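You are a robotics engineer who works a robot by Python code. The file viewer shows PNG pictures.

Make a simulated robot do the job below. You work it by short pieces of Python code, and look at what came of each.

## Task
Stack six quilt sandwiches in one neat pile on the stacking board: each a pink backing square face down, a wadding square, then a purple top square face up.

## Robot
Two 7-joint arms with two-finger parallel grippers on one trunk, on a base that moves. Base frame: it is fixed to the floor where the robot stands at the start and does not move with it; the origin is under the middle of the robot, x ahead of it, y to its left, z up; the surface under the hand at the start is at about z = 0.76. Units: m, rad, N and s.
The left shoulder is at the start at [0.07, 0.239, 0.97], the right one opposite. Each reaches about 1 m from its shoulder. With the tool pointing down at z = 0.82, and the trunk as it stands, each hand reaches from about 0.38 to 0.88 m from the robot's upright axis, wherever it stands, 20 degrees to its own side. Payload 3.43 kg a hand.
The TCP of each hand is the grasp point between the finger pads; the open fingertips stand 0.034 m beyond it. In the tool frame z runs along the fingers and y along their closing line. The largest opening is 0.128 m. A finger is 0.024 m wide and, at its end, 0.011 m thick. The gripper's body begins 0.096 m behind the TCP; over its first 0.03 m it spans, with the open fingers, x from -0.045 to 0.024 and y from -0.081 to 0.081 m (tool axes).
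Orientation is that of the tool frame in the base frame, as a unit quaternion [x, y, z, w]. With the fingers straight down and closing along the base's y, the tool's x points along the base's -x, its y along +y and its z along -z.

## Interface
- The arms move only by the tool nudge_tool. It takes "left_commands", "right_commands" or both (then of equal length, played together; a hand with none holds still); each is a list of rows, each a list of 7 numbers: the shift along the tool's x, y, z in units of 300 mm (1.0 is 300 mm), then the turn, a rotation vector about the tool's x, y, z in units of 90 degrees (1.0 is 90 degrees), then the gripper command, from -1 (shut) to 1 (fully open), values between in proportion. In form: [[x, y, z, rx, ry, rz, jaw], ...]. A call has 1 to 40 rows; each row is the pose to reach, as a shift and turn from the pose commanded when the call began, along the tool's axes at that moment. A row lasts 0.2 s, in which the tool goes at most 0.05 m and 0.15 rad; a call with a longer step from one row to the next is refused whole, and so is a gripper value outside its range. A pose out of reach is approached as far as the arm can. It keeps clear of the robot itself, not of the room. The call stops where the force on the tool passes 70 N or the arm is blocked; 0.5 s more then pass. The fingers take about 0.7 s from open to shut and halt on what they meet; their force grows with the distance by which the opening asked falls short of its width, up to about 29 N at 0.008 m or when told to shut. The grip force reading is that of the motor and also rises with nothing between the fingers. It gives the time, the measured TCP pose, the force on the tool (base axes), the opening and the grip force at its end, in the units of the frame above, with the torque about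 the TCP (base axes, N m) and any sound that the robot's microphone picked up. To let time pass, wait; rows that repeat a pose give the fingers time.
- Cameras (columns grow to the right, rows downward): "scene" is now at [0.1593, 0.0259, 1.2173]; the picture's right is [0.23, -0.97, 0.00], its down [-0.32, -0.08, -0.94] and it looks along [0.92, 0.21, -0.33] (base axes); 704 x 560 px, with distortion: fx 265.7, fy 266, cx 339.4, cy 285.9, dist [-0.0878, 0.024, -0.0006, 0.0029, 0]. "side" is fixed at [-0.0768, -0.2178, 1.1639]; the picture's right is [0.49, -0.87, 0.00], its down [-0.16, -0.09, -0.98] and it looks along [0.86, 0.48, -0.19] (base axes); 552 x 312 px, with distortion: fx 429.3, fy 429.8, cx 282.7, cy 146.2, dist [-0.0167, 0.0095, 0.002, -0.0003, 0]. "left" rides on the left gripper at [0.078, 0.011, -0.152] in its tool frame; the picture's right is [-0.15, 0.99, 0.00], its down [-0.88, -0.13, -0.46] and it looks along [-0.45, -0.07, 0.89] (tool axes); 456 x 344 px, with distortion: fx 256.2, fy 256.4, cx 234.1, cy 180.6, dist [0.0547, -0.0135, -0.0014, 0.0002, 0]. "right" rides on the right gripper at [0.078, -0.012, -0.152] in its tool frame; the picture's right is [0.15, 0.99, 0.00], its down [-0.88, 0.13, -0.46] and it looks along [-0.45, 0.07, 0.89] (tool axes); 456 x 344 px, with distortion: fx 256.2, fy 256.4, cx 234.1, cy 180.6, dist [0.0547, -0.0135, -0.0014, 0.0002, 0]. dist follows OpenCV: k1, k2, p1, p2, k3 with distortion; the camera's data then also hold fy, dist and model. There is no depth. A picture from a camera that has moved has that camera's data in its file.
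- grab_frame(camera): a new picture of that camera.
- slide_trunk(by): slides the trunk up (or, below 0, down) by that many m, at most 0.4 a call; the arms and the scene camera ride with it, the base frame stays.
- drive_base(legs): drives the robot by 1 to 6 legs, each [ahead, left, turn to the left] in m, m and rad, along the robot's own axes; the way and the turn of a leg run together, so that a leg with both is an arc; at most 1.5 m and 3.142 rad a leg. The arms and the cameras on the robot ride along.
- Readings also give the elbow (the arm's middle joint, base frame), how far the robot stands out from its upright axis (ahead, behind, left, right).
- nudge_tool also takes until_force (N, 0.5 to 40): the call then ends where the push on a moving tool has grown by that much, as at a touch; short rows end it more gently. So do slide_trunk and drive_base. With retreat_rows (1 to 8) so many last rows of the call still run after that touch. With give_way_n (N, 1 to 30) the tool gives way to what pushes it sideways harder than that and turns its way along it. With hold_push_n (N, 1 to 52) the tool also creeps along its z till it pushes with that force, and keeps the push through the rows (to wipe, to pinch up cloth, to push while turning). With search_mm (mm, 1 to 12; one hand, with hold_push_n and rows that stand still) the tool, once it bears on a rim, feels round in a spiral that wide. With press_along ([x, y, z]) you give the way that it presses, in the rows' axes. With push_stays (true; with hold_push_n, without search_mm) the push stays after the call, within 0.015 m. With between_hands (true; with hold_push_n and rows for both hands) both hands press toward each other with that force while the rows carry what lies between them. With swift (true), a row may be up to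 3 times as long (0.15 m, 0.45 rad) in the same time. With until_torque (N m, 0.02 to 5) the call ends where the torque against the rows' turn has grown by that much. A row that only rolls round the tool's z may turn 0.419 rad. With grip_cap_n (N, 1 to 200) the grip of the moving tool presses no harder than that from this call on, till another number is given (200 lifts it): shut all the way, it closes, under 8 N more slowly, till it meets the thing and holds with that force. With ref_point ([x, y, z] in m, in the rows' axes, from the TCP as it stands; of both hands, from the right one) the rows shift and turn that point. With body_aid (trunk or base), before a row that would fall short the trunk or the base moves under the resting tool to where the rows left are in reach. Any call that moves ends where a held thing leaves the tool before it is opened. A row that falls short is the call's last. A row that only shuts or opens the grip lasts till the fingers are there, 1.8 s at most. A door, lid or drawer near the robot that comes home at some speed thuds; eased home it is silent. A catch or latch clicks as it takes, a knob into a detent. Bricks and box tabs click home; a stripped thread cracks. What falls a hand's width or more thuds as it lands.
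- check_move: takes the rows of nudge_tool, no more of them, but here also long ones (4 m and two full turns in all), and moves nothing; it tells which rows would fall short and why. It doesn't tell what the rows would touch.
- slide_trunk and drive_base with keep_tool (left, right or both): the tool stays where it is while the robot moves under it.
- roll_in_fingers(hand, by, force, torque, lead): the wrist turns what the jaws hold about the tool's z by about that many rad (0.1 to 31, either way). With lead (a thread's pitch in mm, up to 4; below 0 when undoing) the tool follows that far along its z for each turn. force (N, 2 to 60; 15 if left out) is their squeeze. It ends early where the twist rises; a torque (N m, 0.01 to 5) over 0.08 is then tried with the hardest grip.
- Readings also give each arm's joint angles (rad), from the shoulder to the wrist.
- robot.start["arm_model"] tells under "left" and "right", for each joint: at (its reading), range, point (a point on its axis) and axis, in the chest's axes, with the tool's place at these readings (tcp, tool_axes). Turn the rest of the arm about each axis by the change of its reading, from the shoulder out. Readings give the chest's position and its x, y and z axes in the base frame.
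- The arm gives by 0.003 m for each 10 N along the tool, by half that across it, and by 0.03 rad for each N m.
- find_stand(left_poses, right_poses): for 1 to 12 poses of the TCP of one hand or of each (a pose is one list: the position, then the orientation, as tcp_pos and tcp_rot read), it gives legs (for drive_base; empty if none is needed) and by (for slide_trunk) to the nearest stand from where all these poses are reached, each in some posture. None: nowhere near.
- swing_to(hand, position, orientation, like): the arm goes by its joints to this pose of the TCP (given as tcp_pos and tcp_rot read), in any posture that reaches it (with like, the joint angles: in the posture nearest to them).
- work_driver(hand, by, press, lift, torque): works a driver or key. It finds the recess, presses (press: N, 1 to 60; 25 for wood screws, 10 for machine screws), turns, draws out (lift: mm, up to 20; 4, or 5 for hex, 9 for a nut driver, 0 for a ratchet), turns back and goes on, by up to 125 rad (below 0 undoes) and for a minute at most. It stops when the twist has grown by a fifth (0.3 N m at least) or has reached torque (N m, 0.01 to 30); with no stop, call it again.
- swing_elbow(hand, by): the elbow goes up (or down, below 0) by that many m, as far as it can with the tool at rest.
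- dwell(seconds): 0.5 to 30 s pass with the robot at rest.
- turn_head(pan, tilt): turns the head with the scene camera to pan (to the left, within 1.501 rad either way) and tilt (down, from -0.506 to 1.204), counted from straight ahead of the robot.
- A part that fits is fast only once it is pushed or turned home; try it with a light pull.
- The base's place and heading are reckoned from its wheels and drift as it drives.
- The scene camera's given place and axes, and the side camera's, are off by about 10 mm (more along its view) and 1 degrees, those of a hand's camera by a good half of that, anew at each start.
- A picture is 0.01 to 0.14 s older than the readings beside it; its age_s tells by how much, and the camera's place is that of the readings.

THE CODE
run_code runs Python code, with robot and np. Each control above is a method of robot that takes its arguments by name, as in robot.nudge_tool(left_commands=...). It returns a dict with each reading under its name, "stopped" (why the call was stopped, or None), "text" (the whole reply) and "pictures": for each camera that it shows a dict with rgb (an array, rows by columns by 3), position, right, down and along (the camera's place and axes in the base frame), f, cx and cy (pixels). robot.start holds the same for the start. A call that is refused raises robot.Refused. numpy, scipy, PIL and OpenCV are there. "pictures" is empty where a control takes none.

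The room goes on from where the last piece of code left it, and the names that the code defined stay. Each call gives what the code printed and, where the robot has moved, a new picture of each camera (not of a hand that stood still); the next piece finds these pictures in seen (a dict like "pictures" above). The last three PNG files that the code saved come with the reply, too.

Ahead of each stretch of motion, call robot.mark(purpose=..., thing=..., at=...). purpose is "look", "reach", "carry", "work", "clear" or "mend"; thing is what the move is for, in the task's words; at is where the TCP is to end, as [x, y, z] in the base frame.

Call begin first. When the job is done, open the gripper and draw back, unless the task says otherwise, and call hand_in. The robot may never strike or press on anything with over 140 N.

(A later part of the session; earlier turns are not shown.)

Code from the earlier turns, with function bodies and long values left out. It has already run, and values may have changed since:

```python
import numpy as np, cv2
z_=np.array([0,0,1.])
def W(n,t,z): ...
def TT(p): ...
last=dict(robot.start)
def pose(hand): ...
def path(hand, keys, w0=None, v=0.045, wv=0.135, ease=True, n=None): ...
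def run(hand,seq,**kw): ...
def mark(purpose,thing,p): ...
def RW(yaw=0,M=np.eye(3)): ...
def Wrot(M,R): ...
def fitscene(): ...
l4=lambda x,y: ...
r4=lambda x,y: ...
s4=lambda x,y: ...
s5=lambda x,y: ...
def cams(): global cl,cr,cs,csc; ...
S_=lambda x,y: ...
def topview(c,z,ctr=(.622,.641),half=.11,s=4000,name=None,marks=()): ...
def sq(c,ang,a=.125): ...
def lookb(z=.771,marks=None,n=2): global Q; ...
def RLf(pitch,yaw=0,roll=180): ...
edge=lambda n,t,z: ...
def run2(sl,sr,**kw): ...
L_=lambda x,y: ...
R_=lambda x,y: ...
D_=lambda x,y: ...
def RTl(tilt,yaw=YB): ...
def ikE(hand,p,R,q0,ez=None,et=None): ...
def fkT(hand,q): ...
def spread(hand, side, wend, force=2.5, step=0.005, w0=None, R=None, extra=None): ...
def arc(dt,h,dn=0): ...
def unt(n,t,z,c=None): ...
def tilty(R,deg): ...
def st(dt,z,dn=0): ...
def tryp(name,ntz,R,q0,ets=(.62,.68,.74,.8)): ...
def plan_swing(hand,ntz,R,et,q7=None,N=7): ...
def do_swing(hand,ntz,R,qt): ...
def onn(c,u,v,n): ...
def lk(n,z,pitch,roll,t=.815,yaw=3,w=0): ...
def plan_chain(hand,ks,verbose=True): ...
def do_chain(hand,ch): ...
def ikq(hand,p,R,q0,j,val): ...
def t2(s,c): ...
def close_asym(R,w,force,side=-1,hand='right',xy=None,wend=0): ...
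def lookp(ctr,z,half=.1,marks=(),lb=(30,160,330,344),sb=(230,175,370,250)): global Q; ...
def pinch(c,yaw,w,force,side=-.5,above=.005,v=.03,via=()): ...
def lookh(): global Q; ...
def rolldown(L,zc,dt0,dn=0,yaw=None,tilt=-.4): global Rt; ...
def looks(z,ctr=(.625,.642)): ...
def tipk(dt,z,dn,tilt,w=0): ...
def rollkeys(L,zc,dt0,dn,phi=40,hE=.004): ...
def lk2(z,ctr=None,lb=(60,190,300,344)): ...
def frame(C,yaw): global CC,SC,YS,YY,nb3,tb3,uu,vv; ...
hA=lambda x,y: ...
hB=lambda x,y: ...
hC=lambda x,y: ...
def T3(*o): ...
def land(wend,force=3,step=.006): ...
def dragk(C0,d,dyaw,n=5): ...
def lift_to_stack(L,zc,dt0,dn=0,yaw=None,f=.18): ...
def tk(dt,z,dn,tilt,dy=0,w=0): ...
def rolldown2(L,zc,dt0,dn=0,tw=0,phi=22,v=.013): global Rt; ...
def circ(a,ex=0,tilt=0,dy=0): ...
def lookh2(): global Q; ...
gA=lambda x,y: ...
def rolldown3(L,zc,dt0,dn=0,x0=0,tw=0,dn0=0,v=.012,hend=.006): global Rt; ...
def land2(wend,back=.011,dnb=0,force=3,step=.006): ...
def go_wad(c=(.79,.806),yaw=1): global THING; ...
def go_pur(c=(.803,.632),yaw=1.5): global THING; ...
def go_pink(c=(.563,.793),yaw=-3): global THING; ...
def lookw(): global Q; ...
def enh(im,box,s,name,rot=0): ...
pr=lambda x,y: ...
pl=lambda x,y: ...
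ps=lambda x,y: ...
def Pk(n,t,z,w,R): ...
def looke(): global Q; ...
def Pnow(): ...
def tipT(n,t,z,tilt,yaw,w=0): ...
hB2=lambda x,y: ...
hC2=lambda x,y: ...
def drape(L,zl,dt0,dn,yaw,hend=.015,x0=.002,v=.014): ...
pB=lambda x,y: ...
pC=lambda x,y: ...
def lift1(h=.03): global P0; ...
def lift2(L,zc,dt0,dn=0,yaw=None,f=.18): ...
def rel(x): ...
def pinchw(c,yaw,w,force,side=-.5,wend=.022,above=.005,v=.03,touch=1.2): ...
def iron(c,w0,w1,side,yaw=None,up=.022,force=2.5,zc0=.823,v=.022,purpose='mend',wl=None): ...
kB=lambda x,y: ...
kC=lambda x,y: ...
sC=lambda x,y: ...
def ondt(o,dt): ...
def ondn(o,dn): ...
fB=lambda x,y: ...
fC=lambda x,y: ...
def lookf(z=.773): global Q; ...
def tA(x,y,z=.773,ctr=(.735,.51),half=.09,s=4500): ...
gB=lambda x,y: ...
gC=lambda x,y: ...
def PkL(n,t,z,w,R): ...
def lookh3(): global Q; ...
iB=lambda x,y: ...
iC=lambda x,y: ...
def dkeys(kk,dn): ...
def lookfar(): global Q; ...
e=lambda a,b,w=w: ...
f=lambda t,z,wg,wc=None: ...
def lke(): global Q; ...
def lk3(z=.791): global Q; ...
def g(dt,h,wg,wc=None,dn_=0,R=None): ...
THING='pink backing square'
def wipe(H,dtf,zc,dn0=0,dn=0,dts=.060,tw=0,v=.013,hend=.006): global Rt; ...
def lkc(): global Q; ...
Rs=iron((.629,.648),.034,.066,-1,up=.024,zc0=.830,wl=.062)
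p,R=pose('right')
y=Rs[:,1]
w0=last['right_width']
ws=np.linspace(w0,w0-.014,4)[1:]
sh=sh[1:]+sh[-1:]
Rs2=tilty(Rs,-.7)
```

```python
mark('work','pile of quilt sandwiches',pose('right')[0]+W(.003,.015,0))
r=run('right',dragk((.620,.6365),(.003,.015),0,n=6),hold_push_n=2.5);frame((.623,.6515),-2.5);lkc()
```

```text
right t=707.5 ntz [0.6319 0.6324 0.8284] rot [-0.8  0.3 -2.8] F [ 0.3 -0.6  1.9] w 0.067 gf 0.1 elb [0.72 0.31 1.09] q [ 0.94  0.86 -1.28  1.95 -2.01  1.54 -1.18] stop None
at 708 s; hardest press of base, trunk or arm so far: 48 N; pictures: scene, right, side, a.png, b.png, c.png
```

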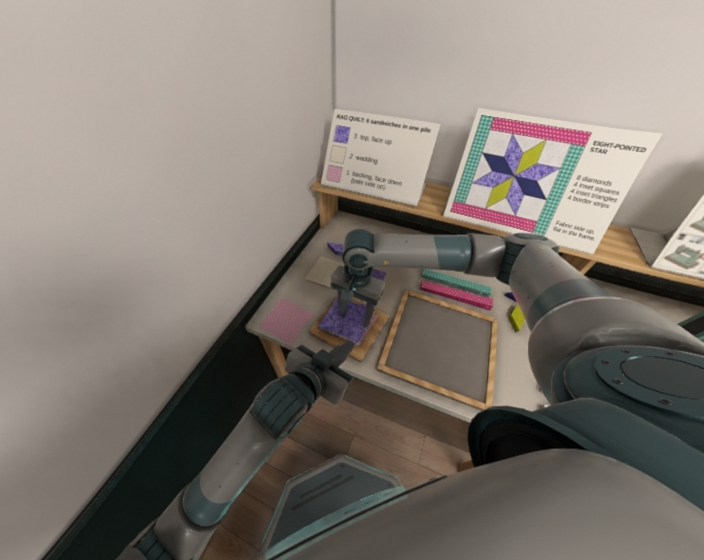

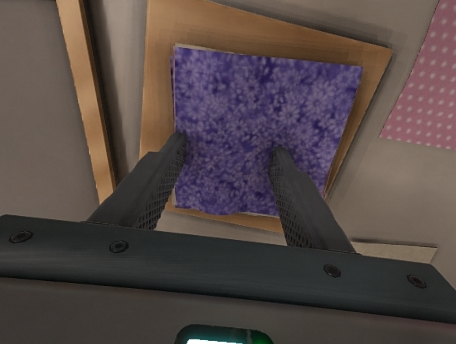

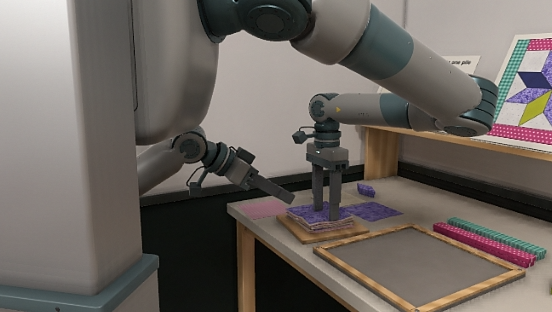

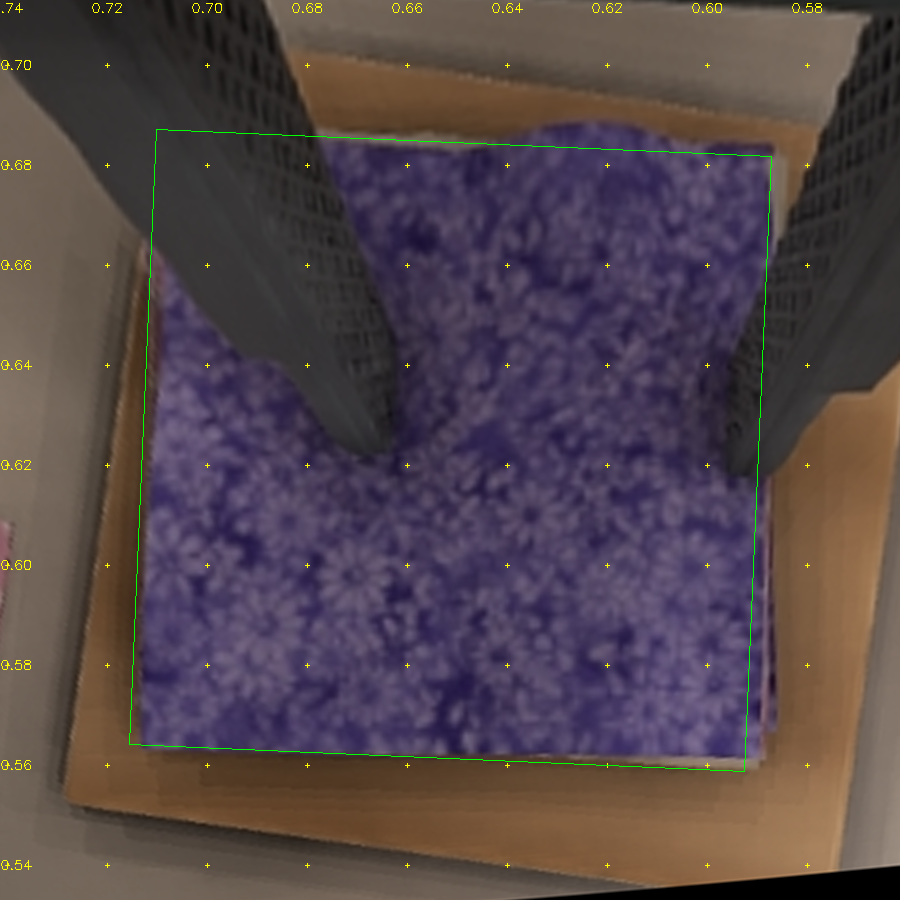

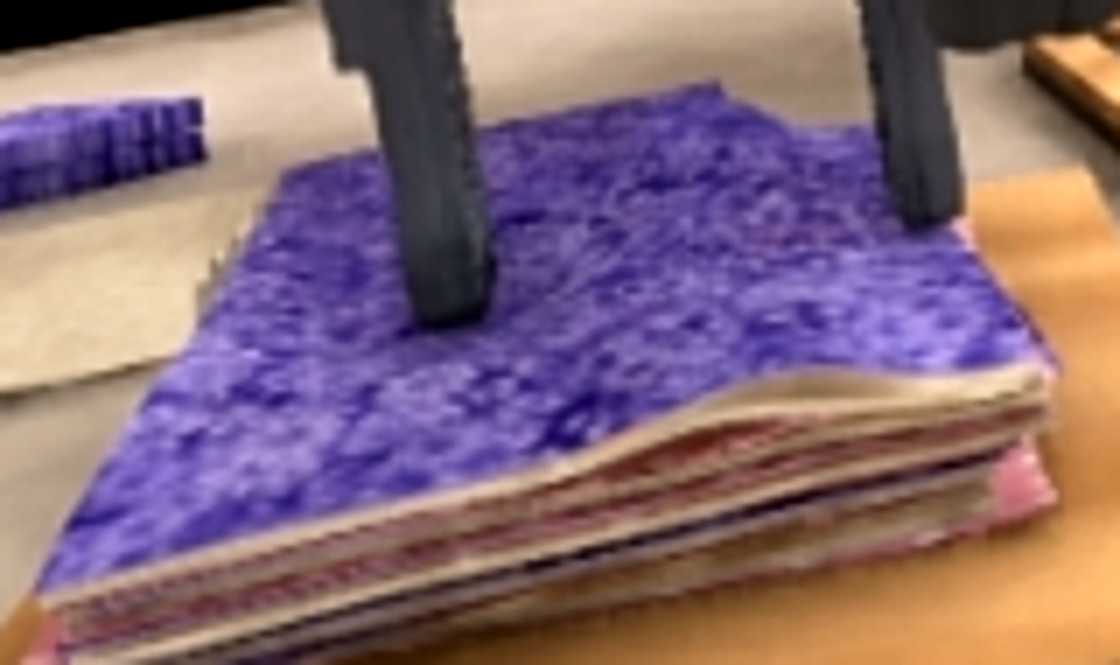

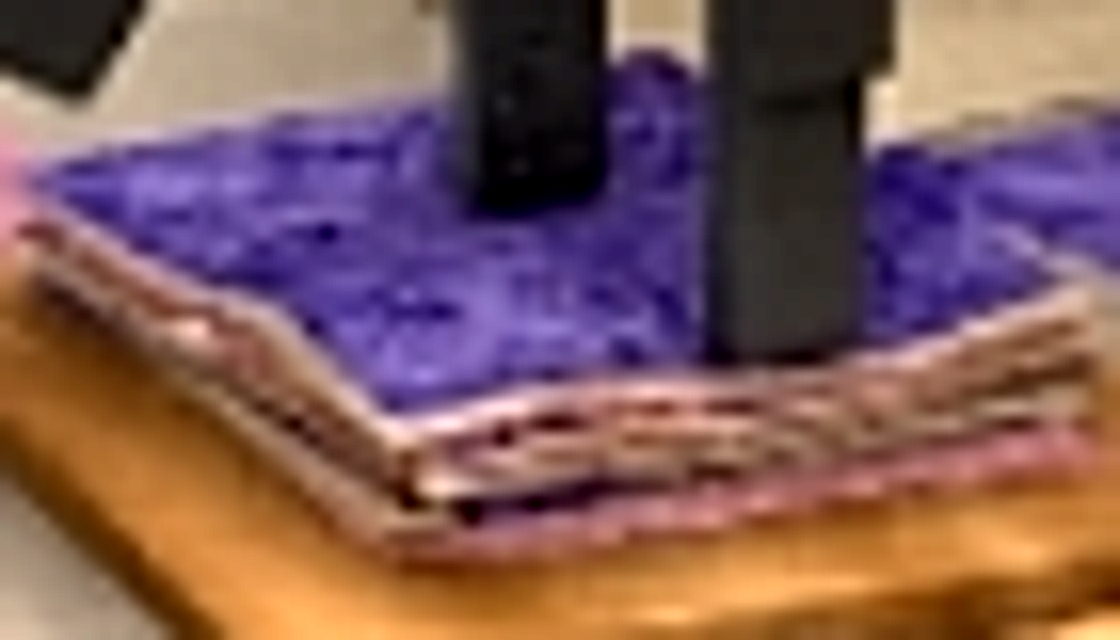

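```python
frame((.623,.649),-2.5)
go_pink((.556,.803),-3.5)
lookp((.556,.828),.762,lb=(0,170,300,344))
```

```text
right t=709.5 ntz [0.5576 0.8029 0.8405] rot [-0.4 -0.2 -3.3] F [-1.   0.2 -0.6] w 0.0419 gf 0.2 elb [0.67 0.48 1.08] q [ 1.06  0.44 -1.31  1.64 -2.03  1.62 -1.08] stop None
at 709 s; hardest press of base, trunk or arm so far: 48 N; pictures: scene, right, side, a.png, b.png, c.png
```

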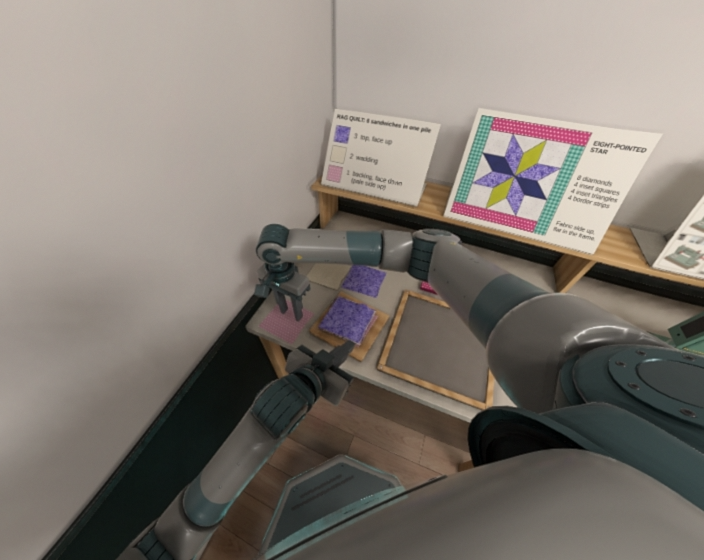

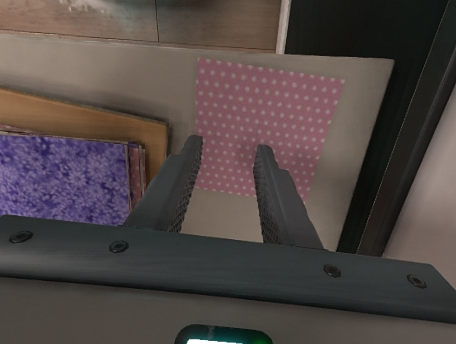

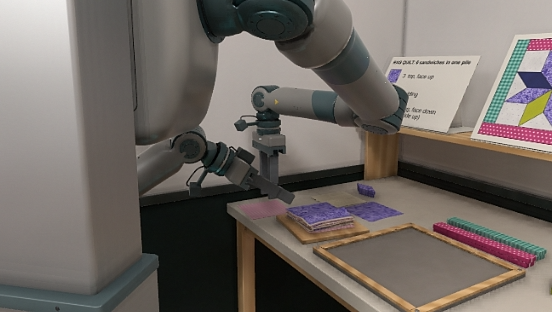

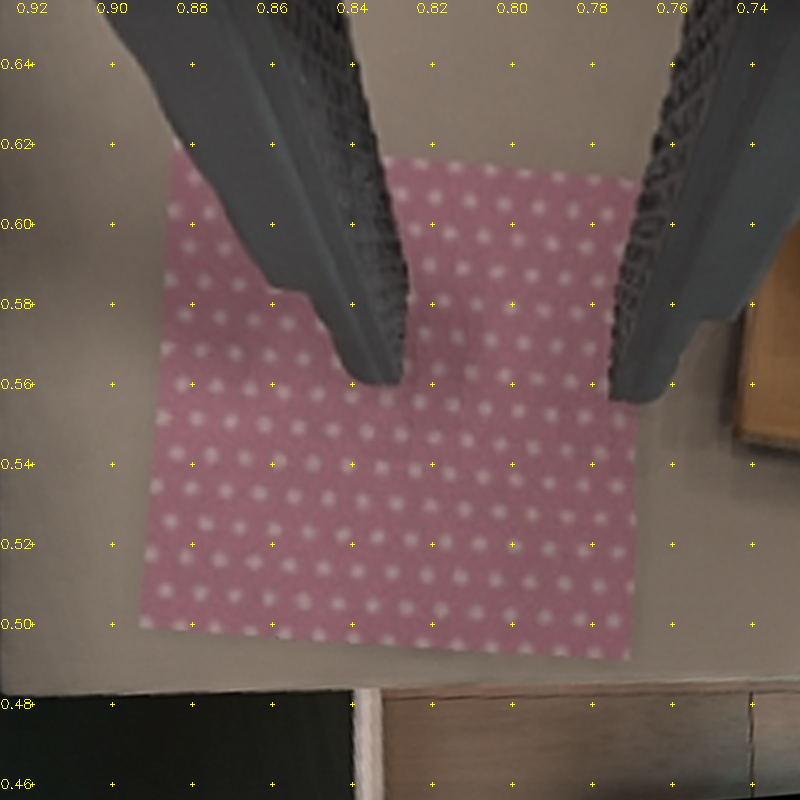

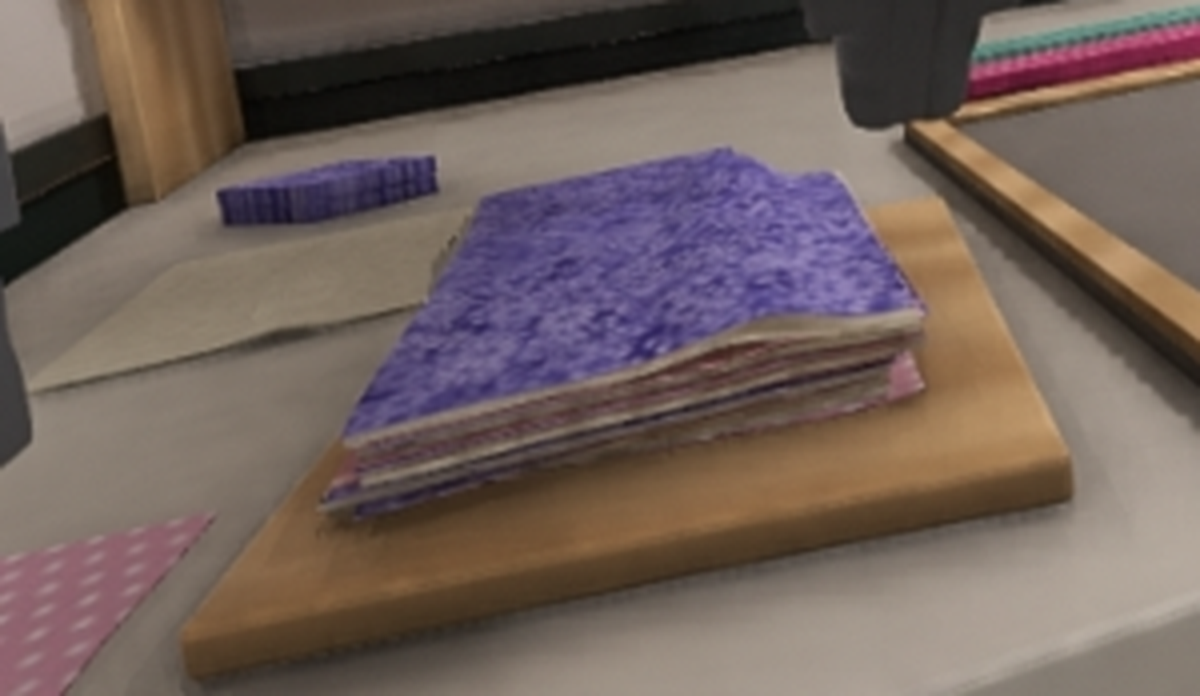

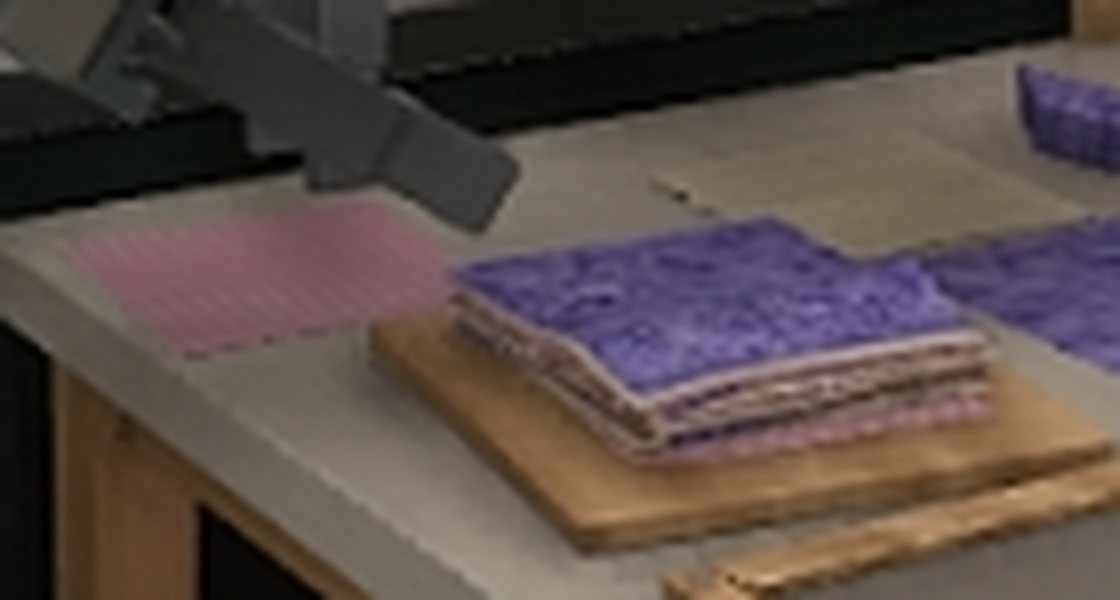

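```python
L=.076;zc=.8315;dt0=.056;dn=0
mark('reach',THING,W(.5545,.802,.795))
r=pinch((.5545,.802,.795),-4,.042,2.6)
assert .0012<last['right_width']<.004
r=lift_to_stack(.078,zc,.070,0,YY);lookh()
```

```text
right t=710.6 ntz [0.5513 0.8019 0.8021] rot [ 0.1  0.1 -3.6] F [-0.1 -0.9  0.6] w 0.0419 gf 0.0 elb [0.66 0.48 1.06] q [ 1.01  0.43 -1.34  1.59 -2.08  1.56 -1.09] stop None
right t=711.8 ntz [0.5522 0.8022 0.7957] rot [ 0.3 -0.3 -4.1] F [-1.  -1.1  1.5] w 0.0419 gf 0.2 elb [0.66 0.48 1.06] q [ 1.    0.42 -1.35  1.58 -2.09  1.55 -1.09] stop stopped in row 1 (right hand): the force on the tool changed by as much as was asked; the commanded pose now lies on the row's line, as far along as the tool got
right t=713.8 ntz [0.5559 0.8125 0.7957] rot [-0.1  0.3 -4.4] F [-0.1  0.2  2. ] w 0.0024 gf 29.2 elb [0.66 0.49 1.06] q [ 1.01  0.41 -1.34  1.54 -2.08  1.54 -1.11] stop None
right t=716.3 ntz [0.6258 0.7196 0.9219] rot [ 0.3 -0.  -2.3] F [ 0.5 -0.5 -0.1] w 0.0024 gf 29.1 elb [0.72 0.4  1.12] q [ 1.12  0.7  -1.23  1.86 -1.89  1.7  -1.14] stop None
at 716 s; hardest press of base, trunk or arm so far: 48 N; pictures: scene, right, side, a.png, b.png, c.png
```

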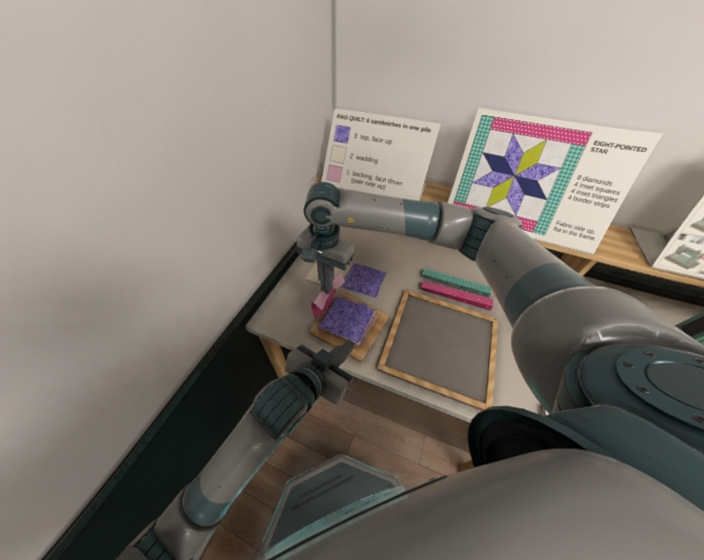

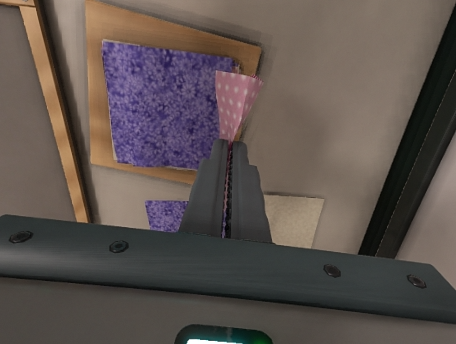

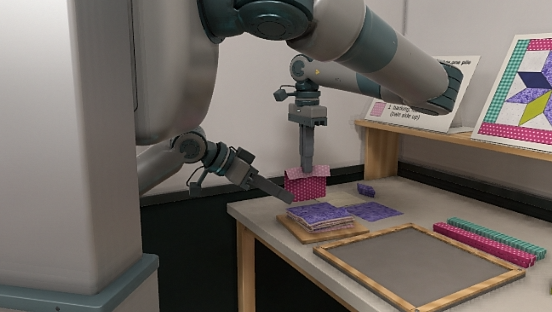

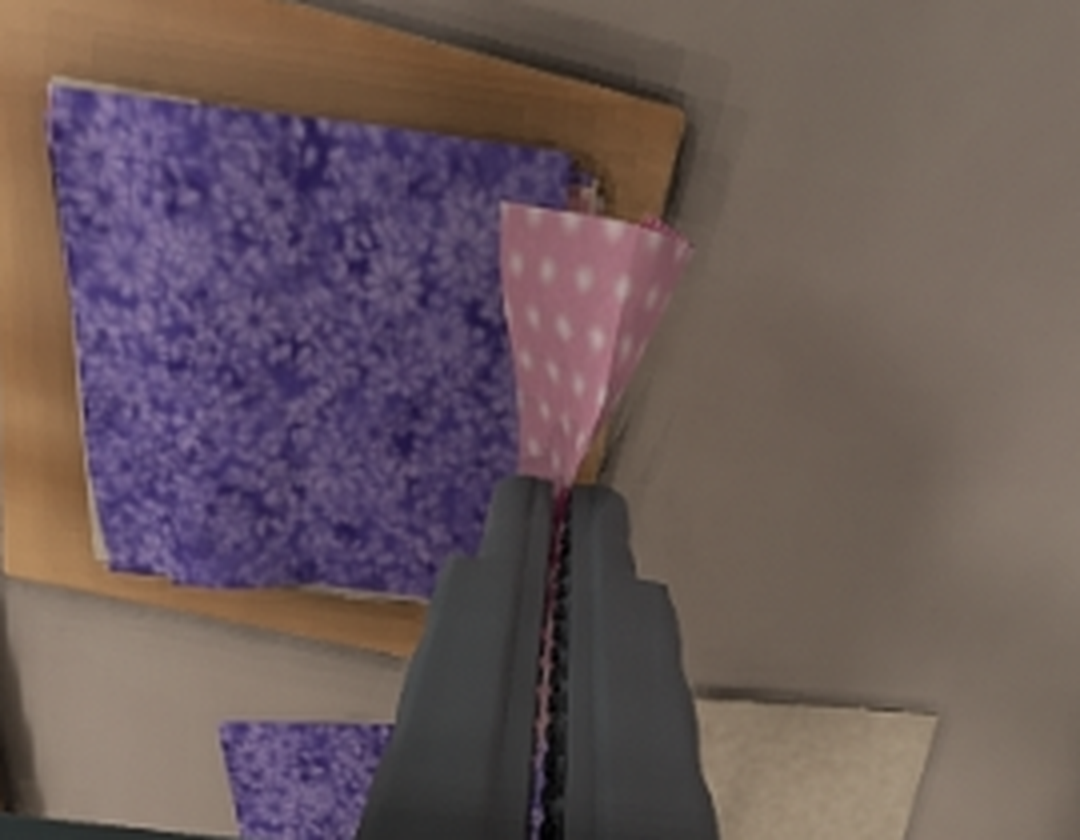

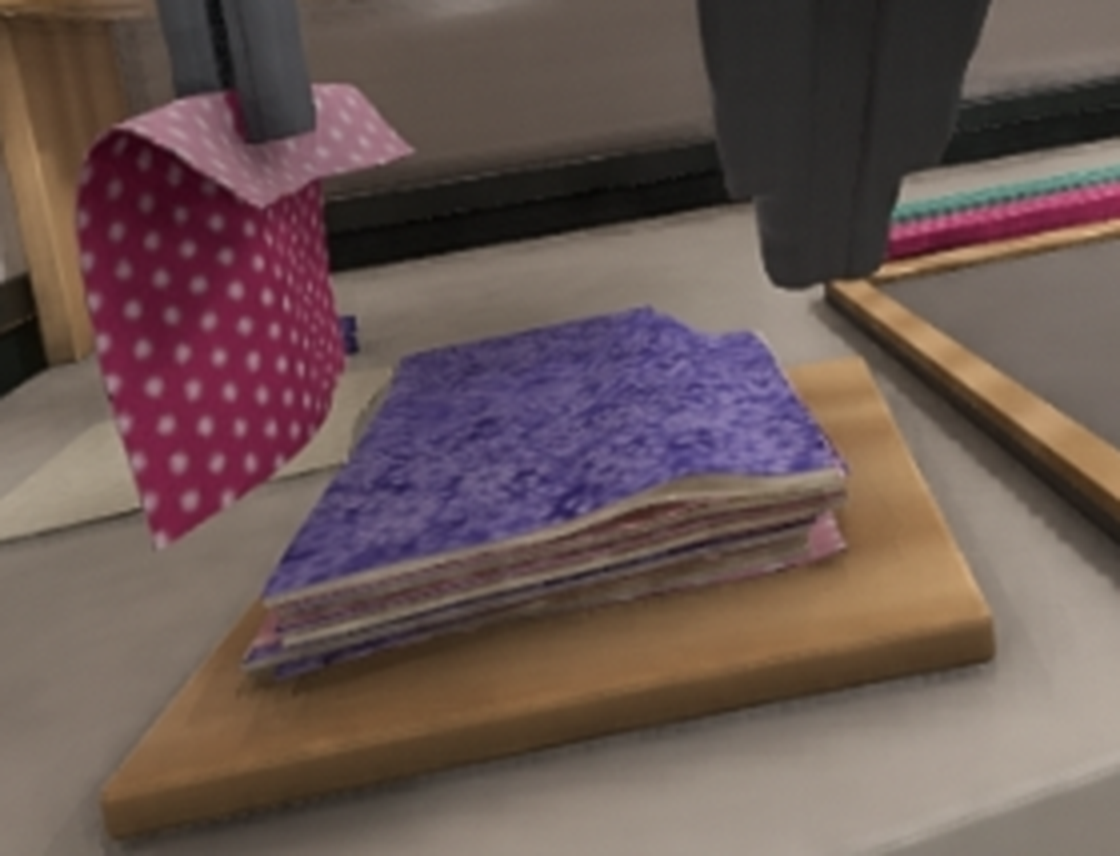

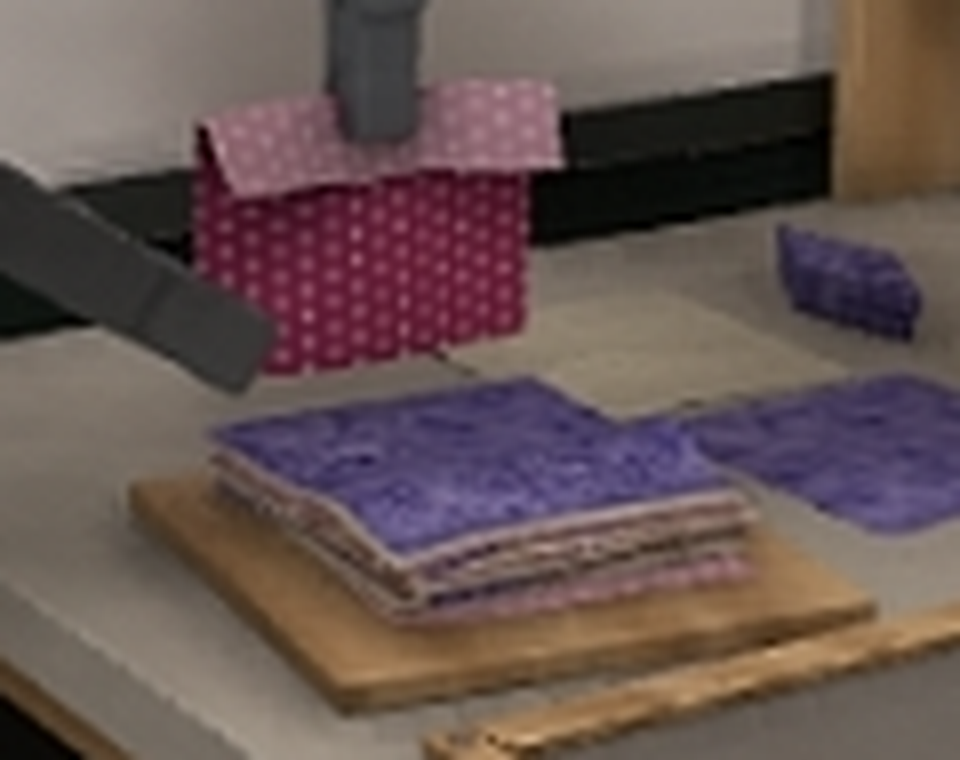

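```python
print('bottom near',rel(T3(hA(655,218),hB(158,548))))
print('bottom far',rel(T3(hB(346,365),hC(525,328))))
print('flap near',rel(T3(hA(502,202),hB(260,207),hC(243,197))))
print('flap far',rel(T3(hB(413,150),hC(565,167))))
print('pur NL',rel(T3(hA(570,152),hB(263,597),hC(210,432))))
print('pur NR',rel(T3(hA(50,85),hB(840,468),hC(400,555))))
print('pur FR',rel(T3(hA(110,570),hB(752,333),hC(725,487))))
print('ridge far',rel(T3(hA(230,587),hC(670,420))))
print('tip',rel(TT(pose('right')[0])-z_*.034))
for x,y in [(280,374),(350,364),(440,346),(525,328)]:
    print(x,y,[rel(ondt(hC(x,y),d)) for d in (.068,.076)])
for x,y in [(340,183),(380,176),(430,170)]:
    print(x,y,[rel(ondt(hC(x,y),d)) for d in (.055,.062)])
```

```text
[0.5722 0.7362 0.8069] [0.0012, 0.0012]
bottom near (np.float64(-0.0545), np.float64(0.0849), np.float64(0.8069))
[0.6922 0.7225 0.8081] [0.0013, 0.0013]
bottom far (np.float64(0.0659), np.float64(0.0764), np.float64(0.8081))
[0.5684 0.7029 0.8764] [0.0022, 0.0008, 0.0017]
flap near (np.float64(-0.0569), np.float64(0.0514), np.float64(0.8764))
[0.685  0.6886 0.875 ] [0.0022, 0.0022]
flap far (np.float64(0.0602), np.float64(0.0423), np.float64(0.875))
[0.5613 0.7143 0.7956] [0.0021, 0.0011, 0.0012]
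pur NL (np.float64(-0.0645), np.float64(0.0625), np.float64(0.7956))
[0.5581 0.5904 0.7943] [0.0028, 0.0029, 0.0009]
pur NR (np.float64(-0.0622), np.float64(-0.0614), np.float64(0.7943))
[0.6799 0.5908 0.7941] [0.0019, 0.0022, 0.0023]
pur FR (np.float64(0.0594), np.float64(-0.0557), np.float64(0.7941))
[0.6818 0.6275 0.8023] [0.0018, 0.0018]
ridge far (np.float64(0.0597), np.float64(-0.0189), np.float64(0.8023))
tip (np.float64(-0.0003), np.float64(0.0706), np.float64(0.8879))
280 374 [(np.float64(-0.0342), np.float64(0.068), np.float64(0.8091)), (np.float64(-0.03), np.float64(0.076), np.float64(0.8061))]
350 364 [(np.float64(-0.0078), np.float64(0.068), np.float64(0.8082)), (np.float64(-0.0034), np.float64(0.076), np.float64(0.8052))]
440 346 [(np.float64(0.027), np.float64(0.068), np.float64(0.8089)), (np.float64(0.0317), np.float64(0.076), np.float64(0.8059))]
525 328 [(np.float64(0.0607), np.float64(0.068), np.float64(0.8099)), (np.float64(0.0656), np.float64(0.076), np.float64(0.8069))]
340 183 [(np.float64(-0.0177), np.float64(0.055), np.float64(0.8752)), (np.float64(-0.0139), np.float64(0.062), np.float64(0.873))]
380 176 [(np.float64(-0.0028), np.float64(0.055), np.float64(0.8755)), (np.float64(0.0012), np.float64(0.062), np.float64(0.8733))]
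430 170 [(np.float64(0.0162), np.float64(0.055), np.float64(0.8749)), (np.float64(0.0202), np.float64(0.062), np.float64(0.8727))]
at 716 s; hardest press of base, trunk or arm so far: 48 N; pictures: none, as the robot has not moved
```

```python
zc=.8315;zs=zc-.034;Rt=tilty(RW(YY),-.4)
kk=[(.064,.084,-.005,3),(.055,.076,-.005,3),(.039,.071,-.005,2.5),(.014,.060,-.004,1.5),(-.007,.044,-.003,.5),(-.022,.029,-.003,0),(-.028,.019,-.003,0),(-.027,.013,-.003,0),(-.023,.009,-.003,0),(-.020,.005,-.003,0)]
mark('carry',THING,st(-.020,zc,-.003))
r=run('right',path('right',[tk(x,zs+h,d,0,tw) for x,h,d,tw in kk[:7]],w0=0,v=.013,wv=.07)+[tk(x,zs+h,d,0,tw) for x,h,d,tw in [(-.028,.016,-.003,0)]+kk[7:]]);lkc()
```

```text
right t=719.9 ntz [0.6201 0.628  0.8359] rot [-0.4 -0.2 -2.1] F [0.4 0.1 0.4] w 0.0024 gf 29.4 elb [0.72 0.31 1.1 ] q [ 0.94  0.86 -1.28  2.   -2.02  1.56 -1.14] stop None
at 720 s; hardest press of base, trunk or arm so far: 48 N; pictures: scene, right, side, a.png, b.png, c.png
```

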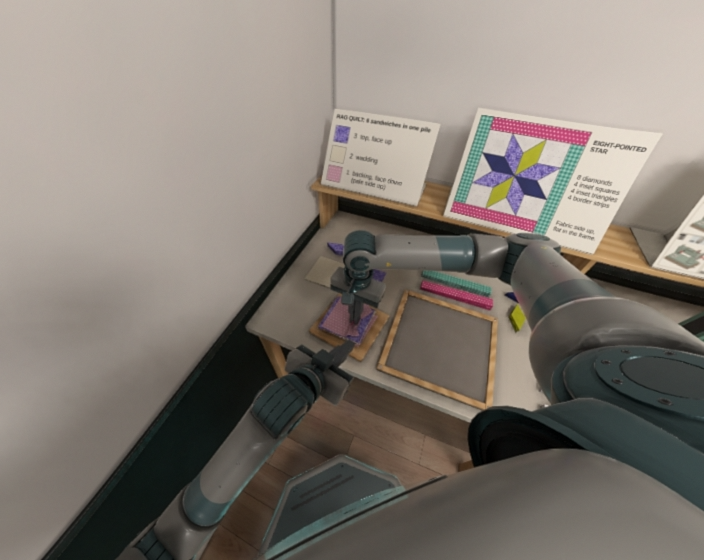

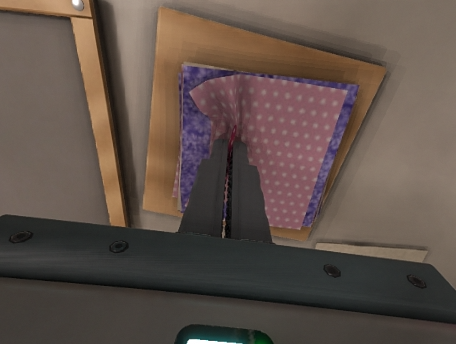

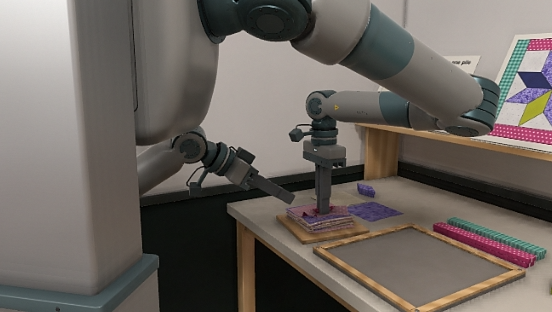

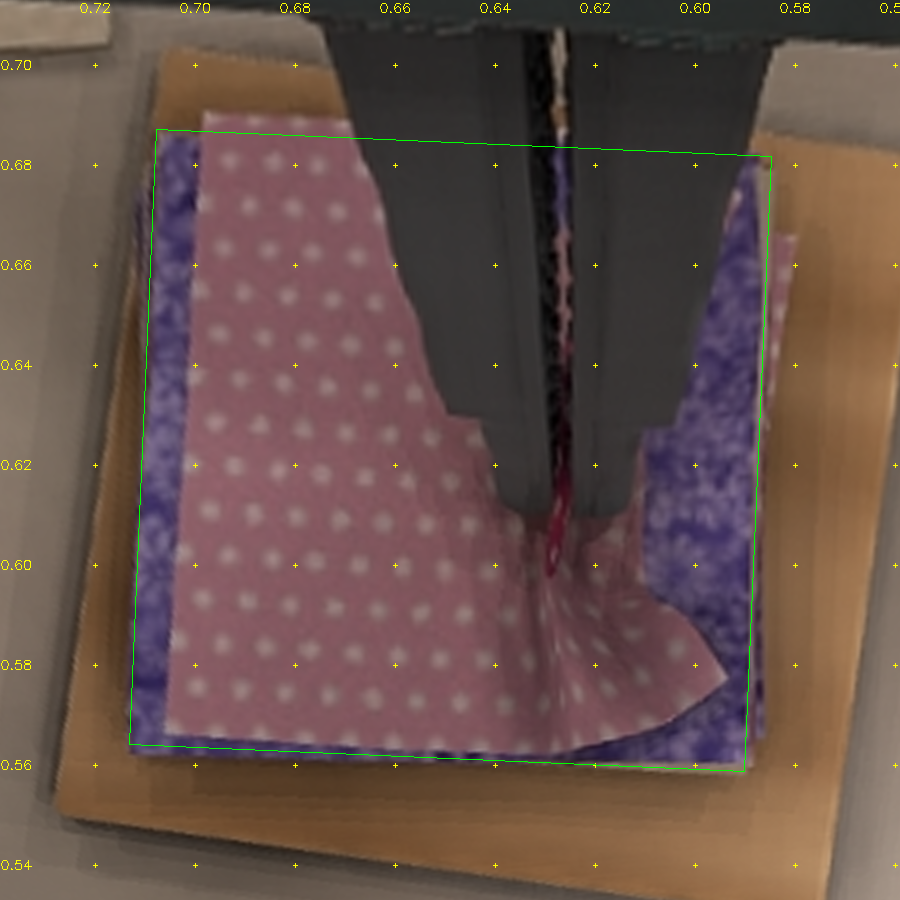

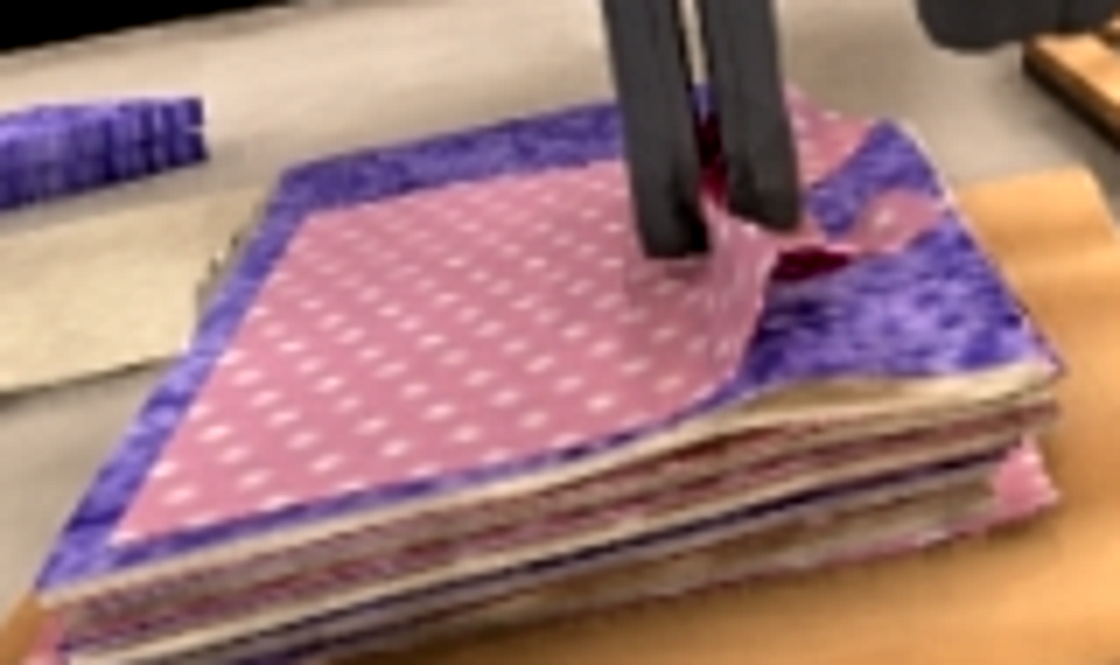

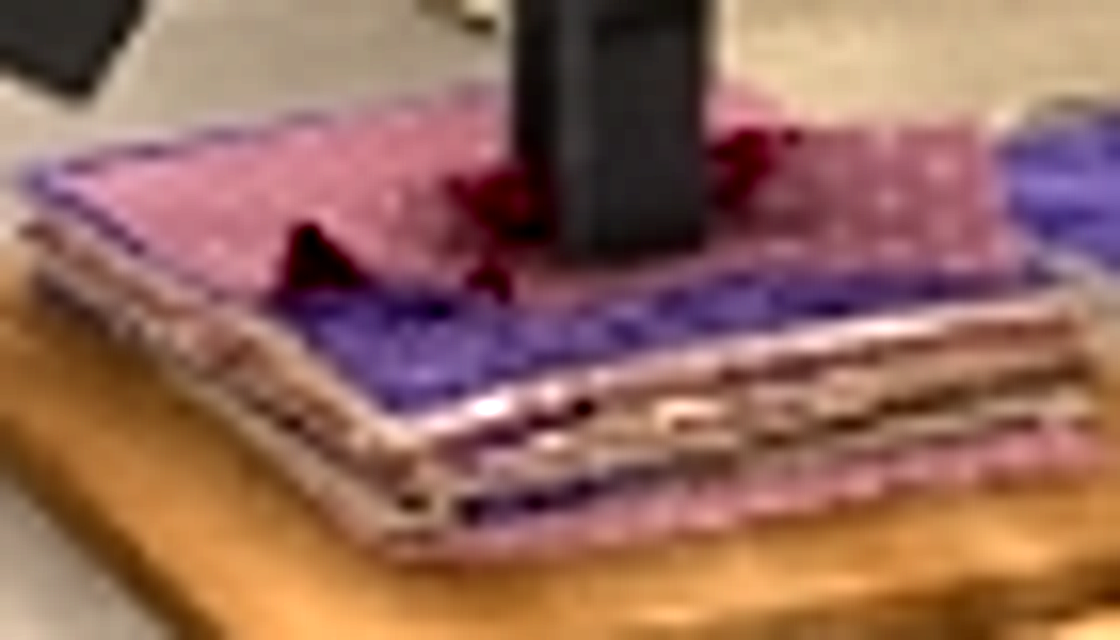

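```python
p,R=pose('right');y=Rt[:,1];u=W(*uu)
r=run('right',[(p+y*.001-u*.002-z_*.0005,Rt,0),(p+y*.002-u*.0035-z_*.001,Rt,0)])
r=land2(.039,back=.003,force=2.6);lkc()
```

```text
right t=720.8 ntz [0.6172 0.631  0.835 ] rot [-0.1 -0.1 -2.8] F [-0.2 -0.7  0.2] w 0.0024 gf 29.6 elb [0.72 0.31 1.09] q [ 0.93  0.86 -1.28  2.   -2.03  1.56 -1.12] stop None
right t=722.0 ntz [0.6172 0.6306 0.8299] rot [-0.3  0.4 -2.9] F [0.4 0.3 1. ] w 0.0024 gf 29.6 elb [0.72 0.31 1.09] q [ 0.93  0.85 -1.28  1.99 -2.03  1.55 -1.13] stop stopped in row 1 (right hand): the force on the tool changed by as much as was asked; the commanded pose now lies on the row's line, as far along as the tool got
contact 0.8299 expected 0.8315
right t=724.9 ntz [0.6157 0.615  0.829 ] rot [-0.1 -0.  -2.3] F [ 0.5 -0.2  2.7] w 0.0386 gf 0.1 elb [0.72 0.29 1.09] q [ 0.91  0.89 -1.28  2.03 -2.04  1.54 -1.13] stop None
at 725 s; hardest press of base, trunk or arm so far: 48 N; pictures: scene, right, side, a.png, b.png, c.png
```

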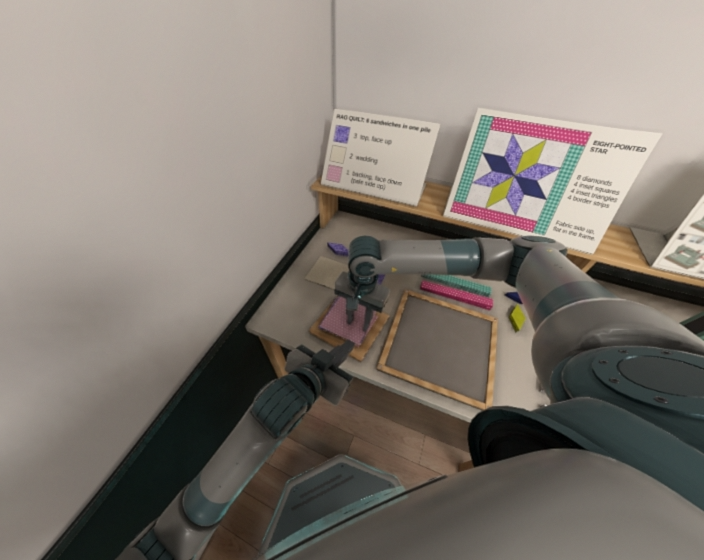

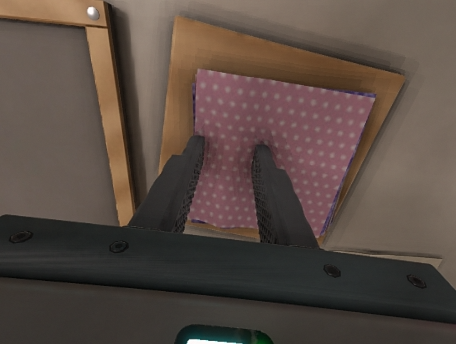

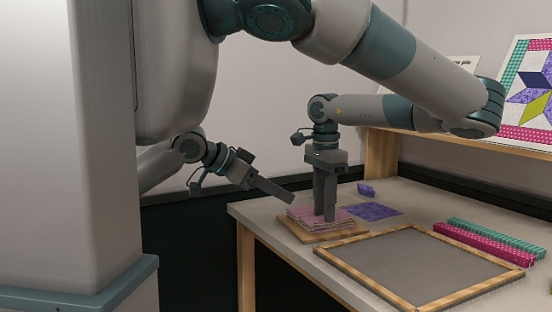

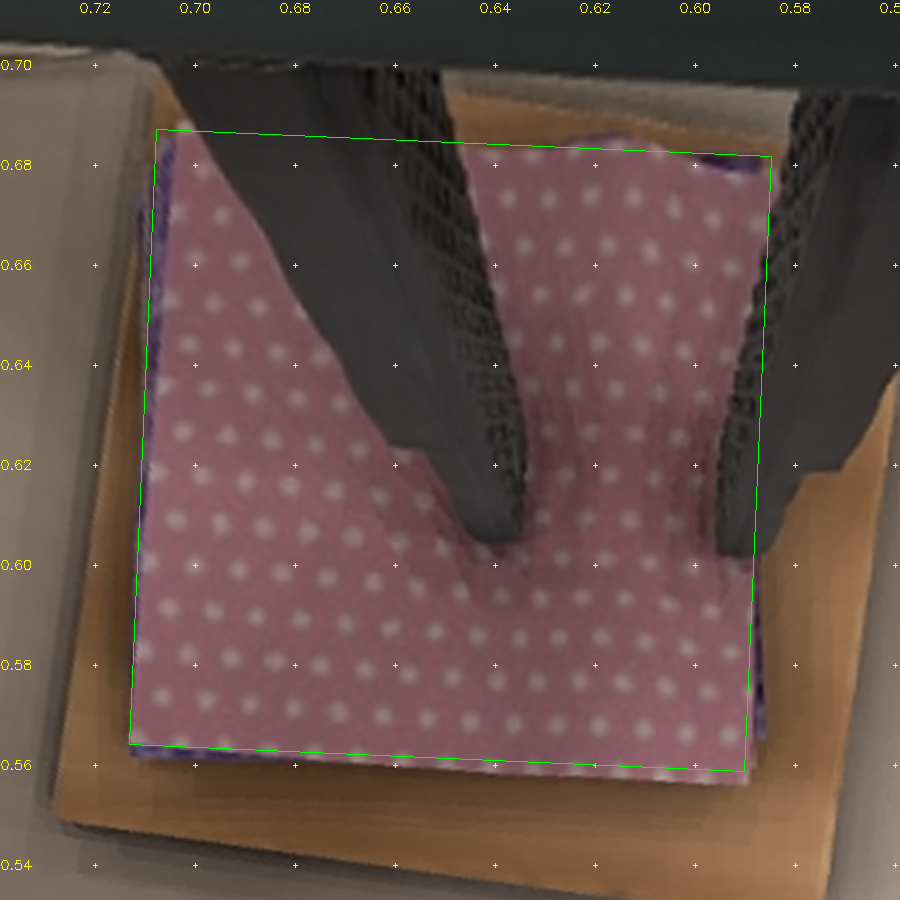

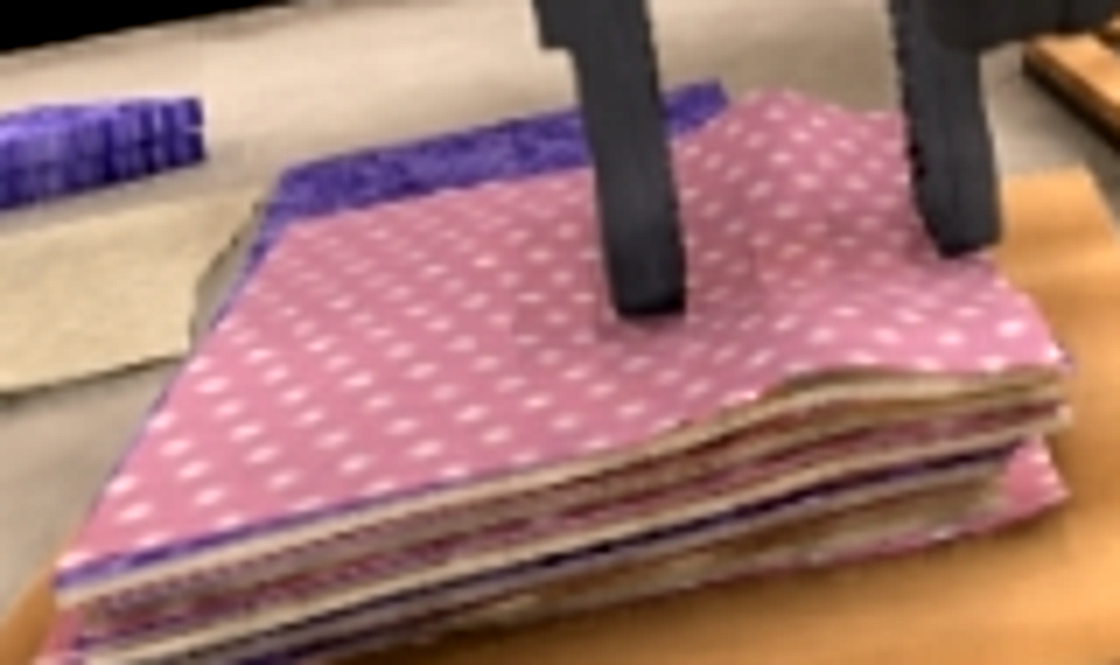

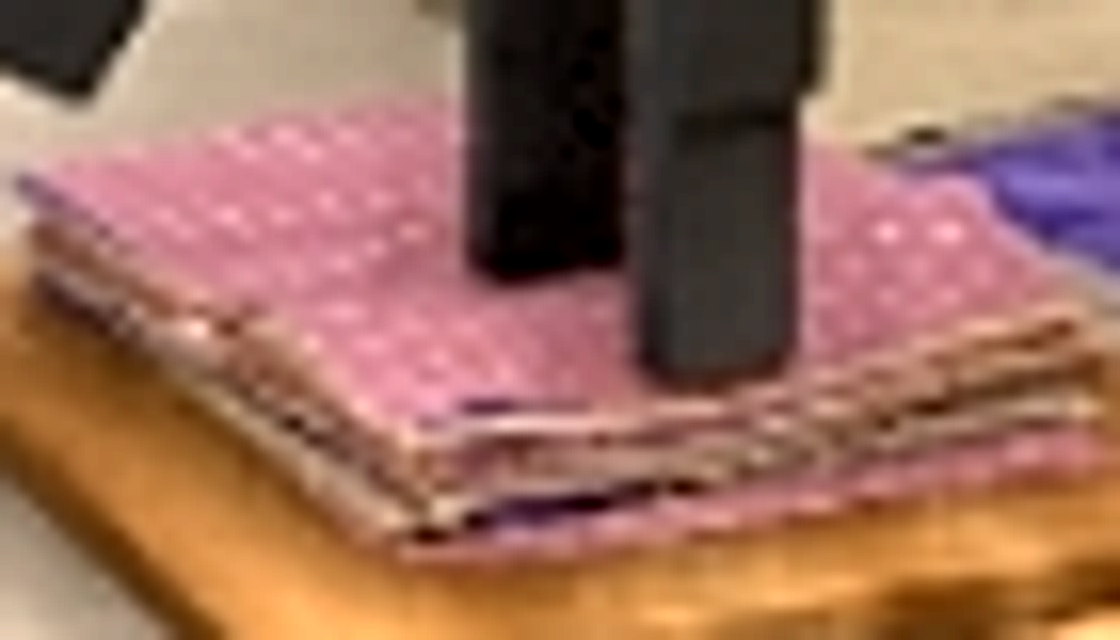

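```python
frame((.6225,.648),-2.7)
go_wad((.792,.778),0)
lookp((.792,.80),.763,lb=(0,170,300,344))
```

```text
right t=727.2 ntz [0.7914 0.7773 0.8475] rot [-0.3  0.3  0.2] F [ 0.1  0.3 -0.6] w 0.0479 gf 0.0 elb [0.7  0.45 1.12] q [ 1.16  0.56 -1.25  1.12 -1.92  1.5  -1.74] stop None
at 727 s; hardest press of base, trunk or arm so far: 48 N; pictures: scene, right, side, a.png, b.png, c.png
```

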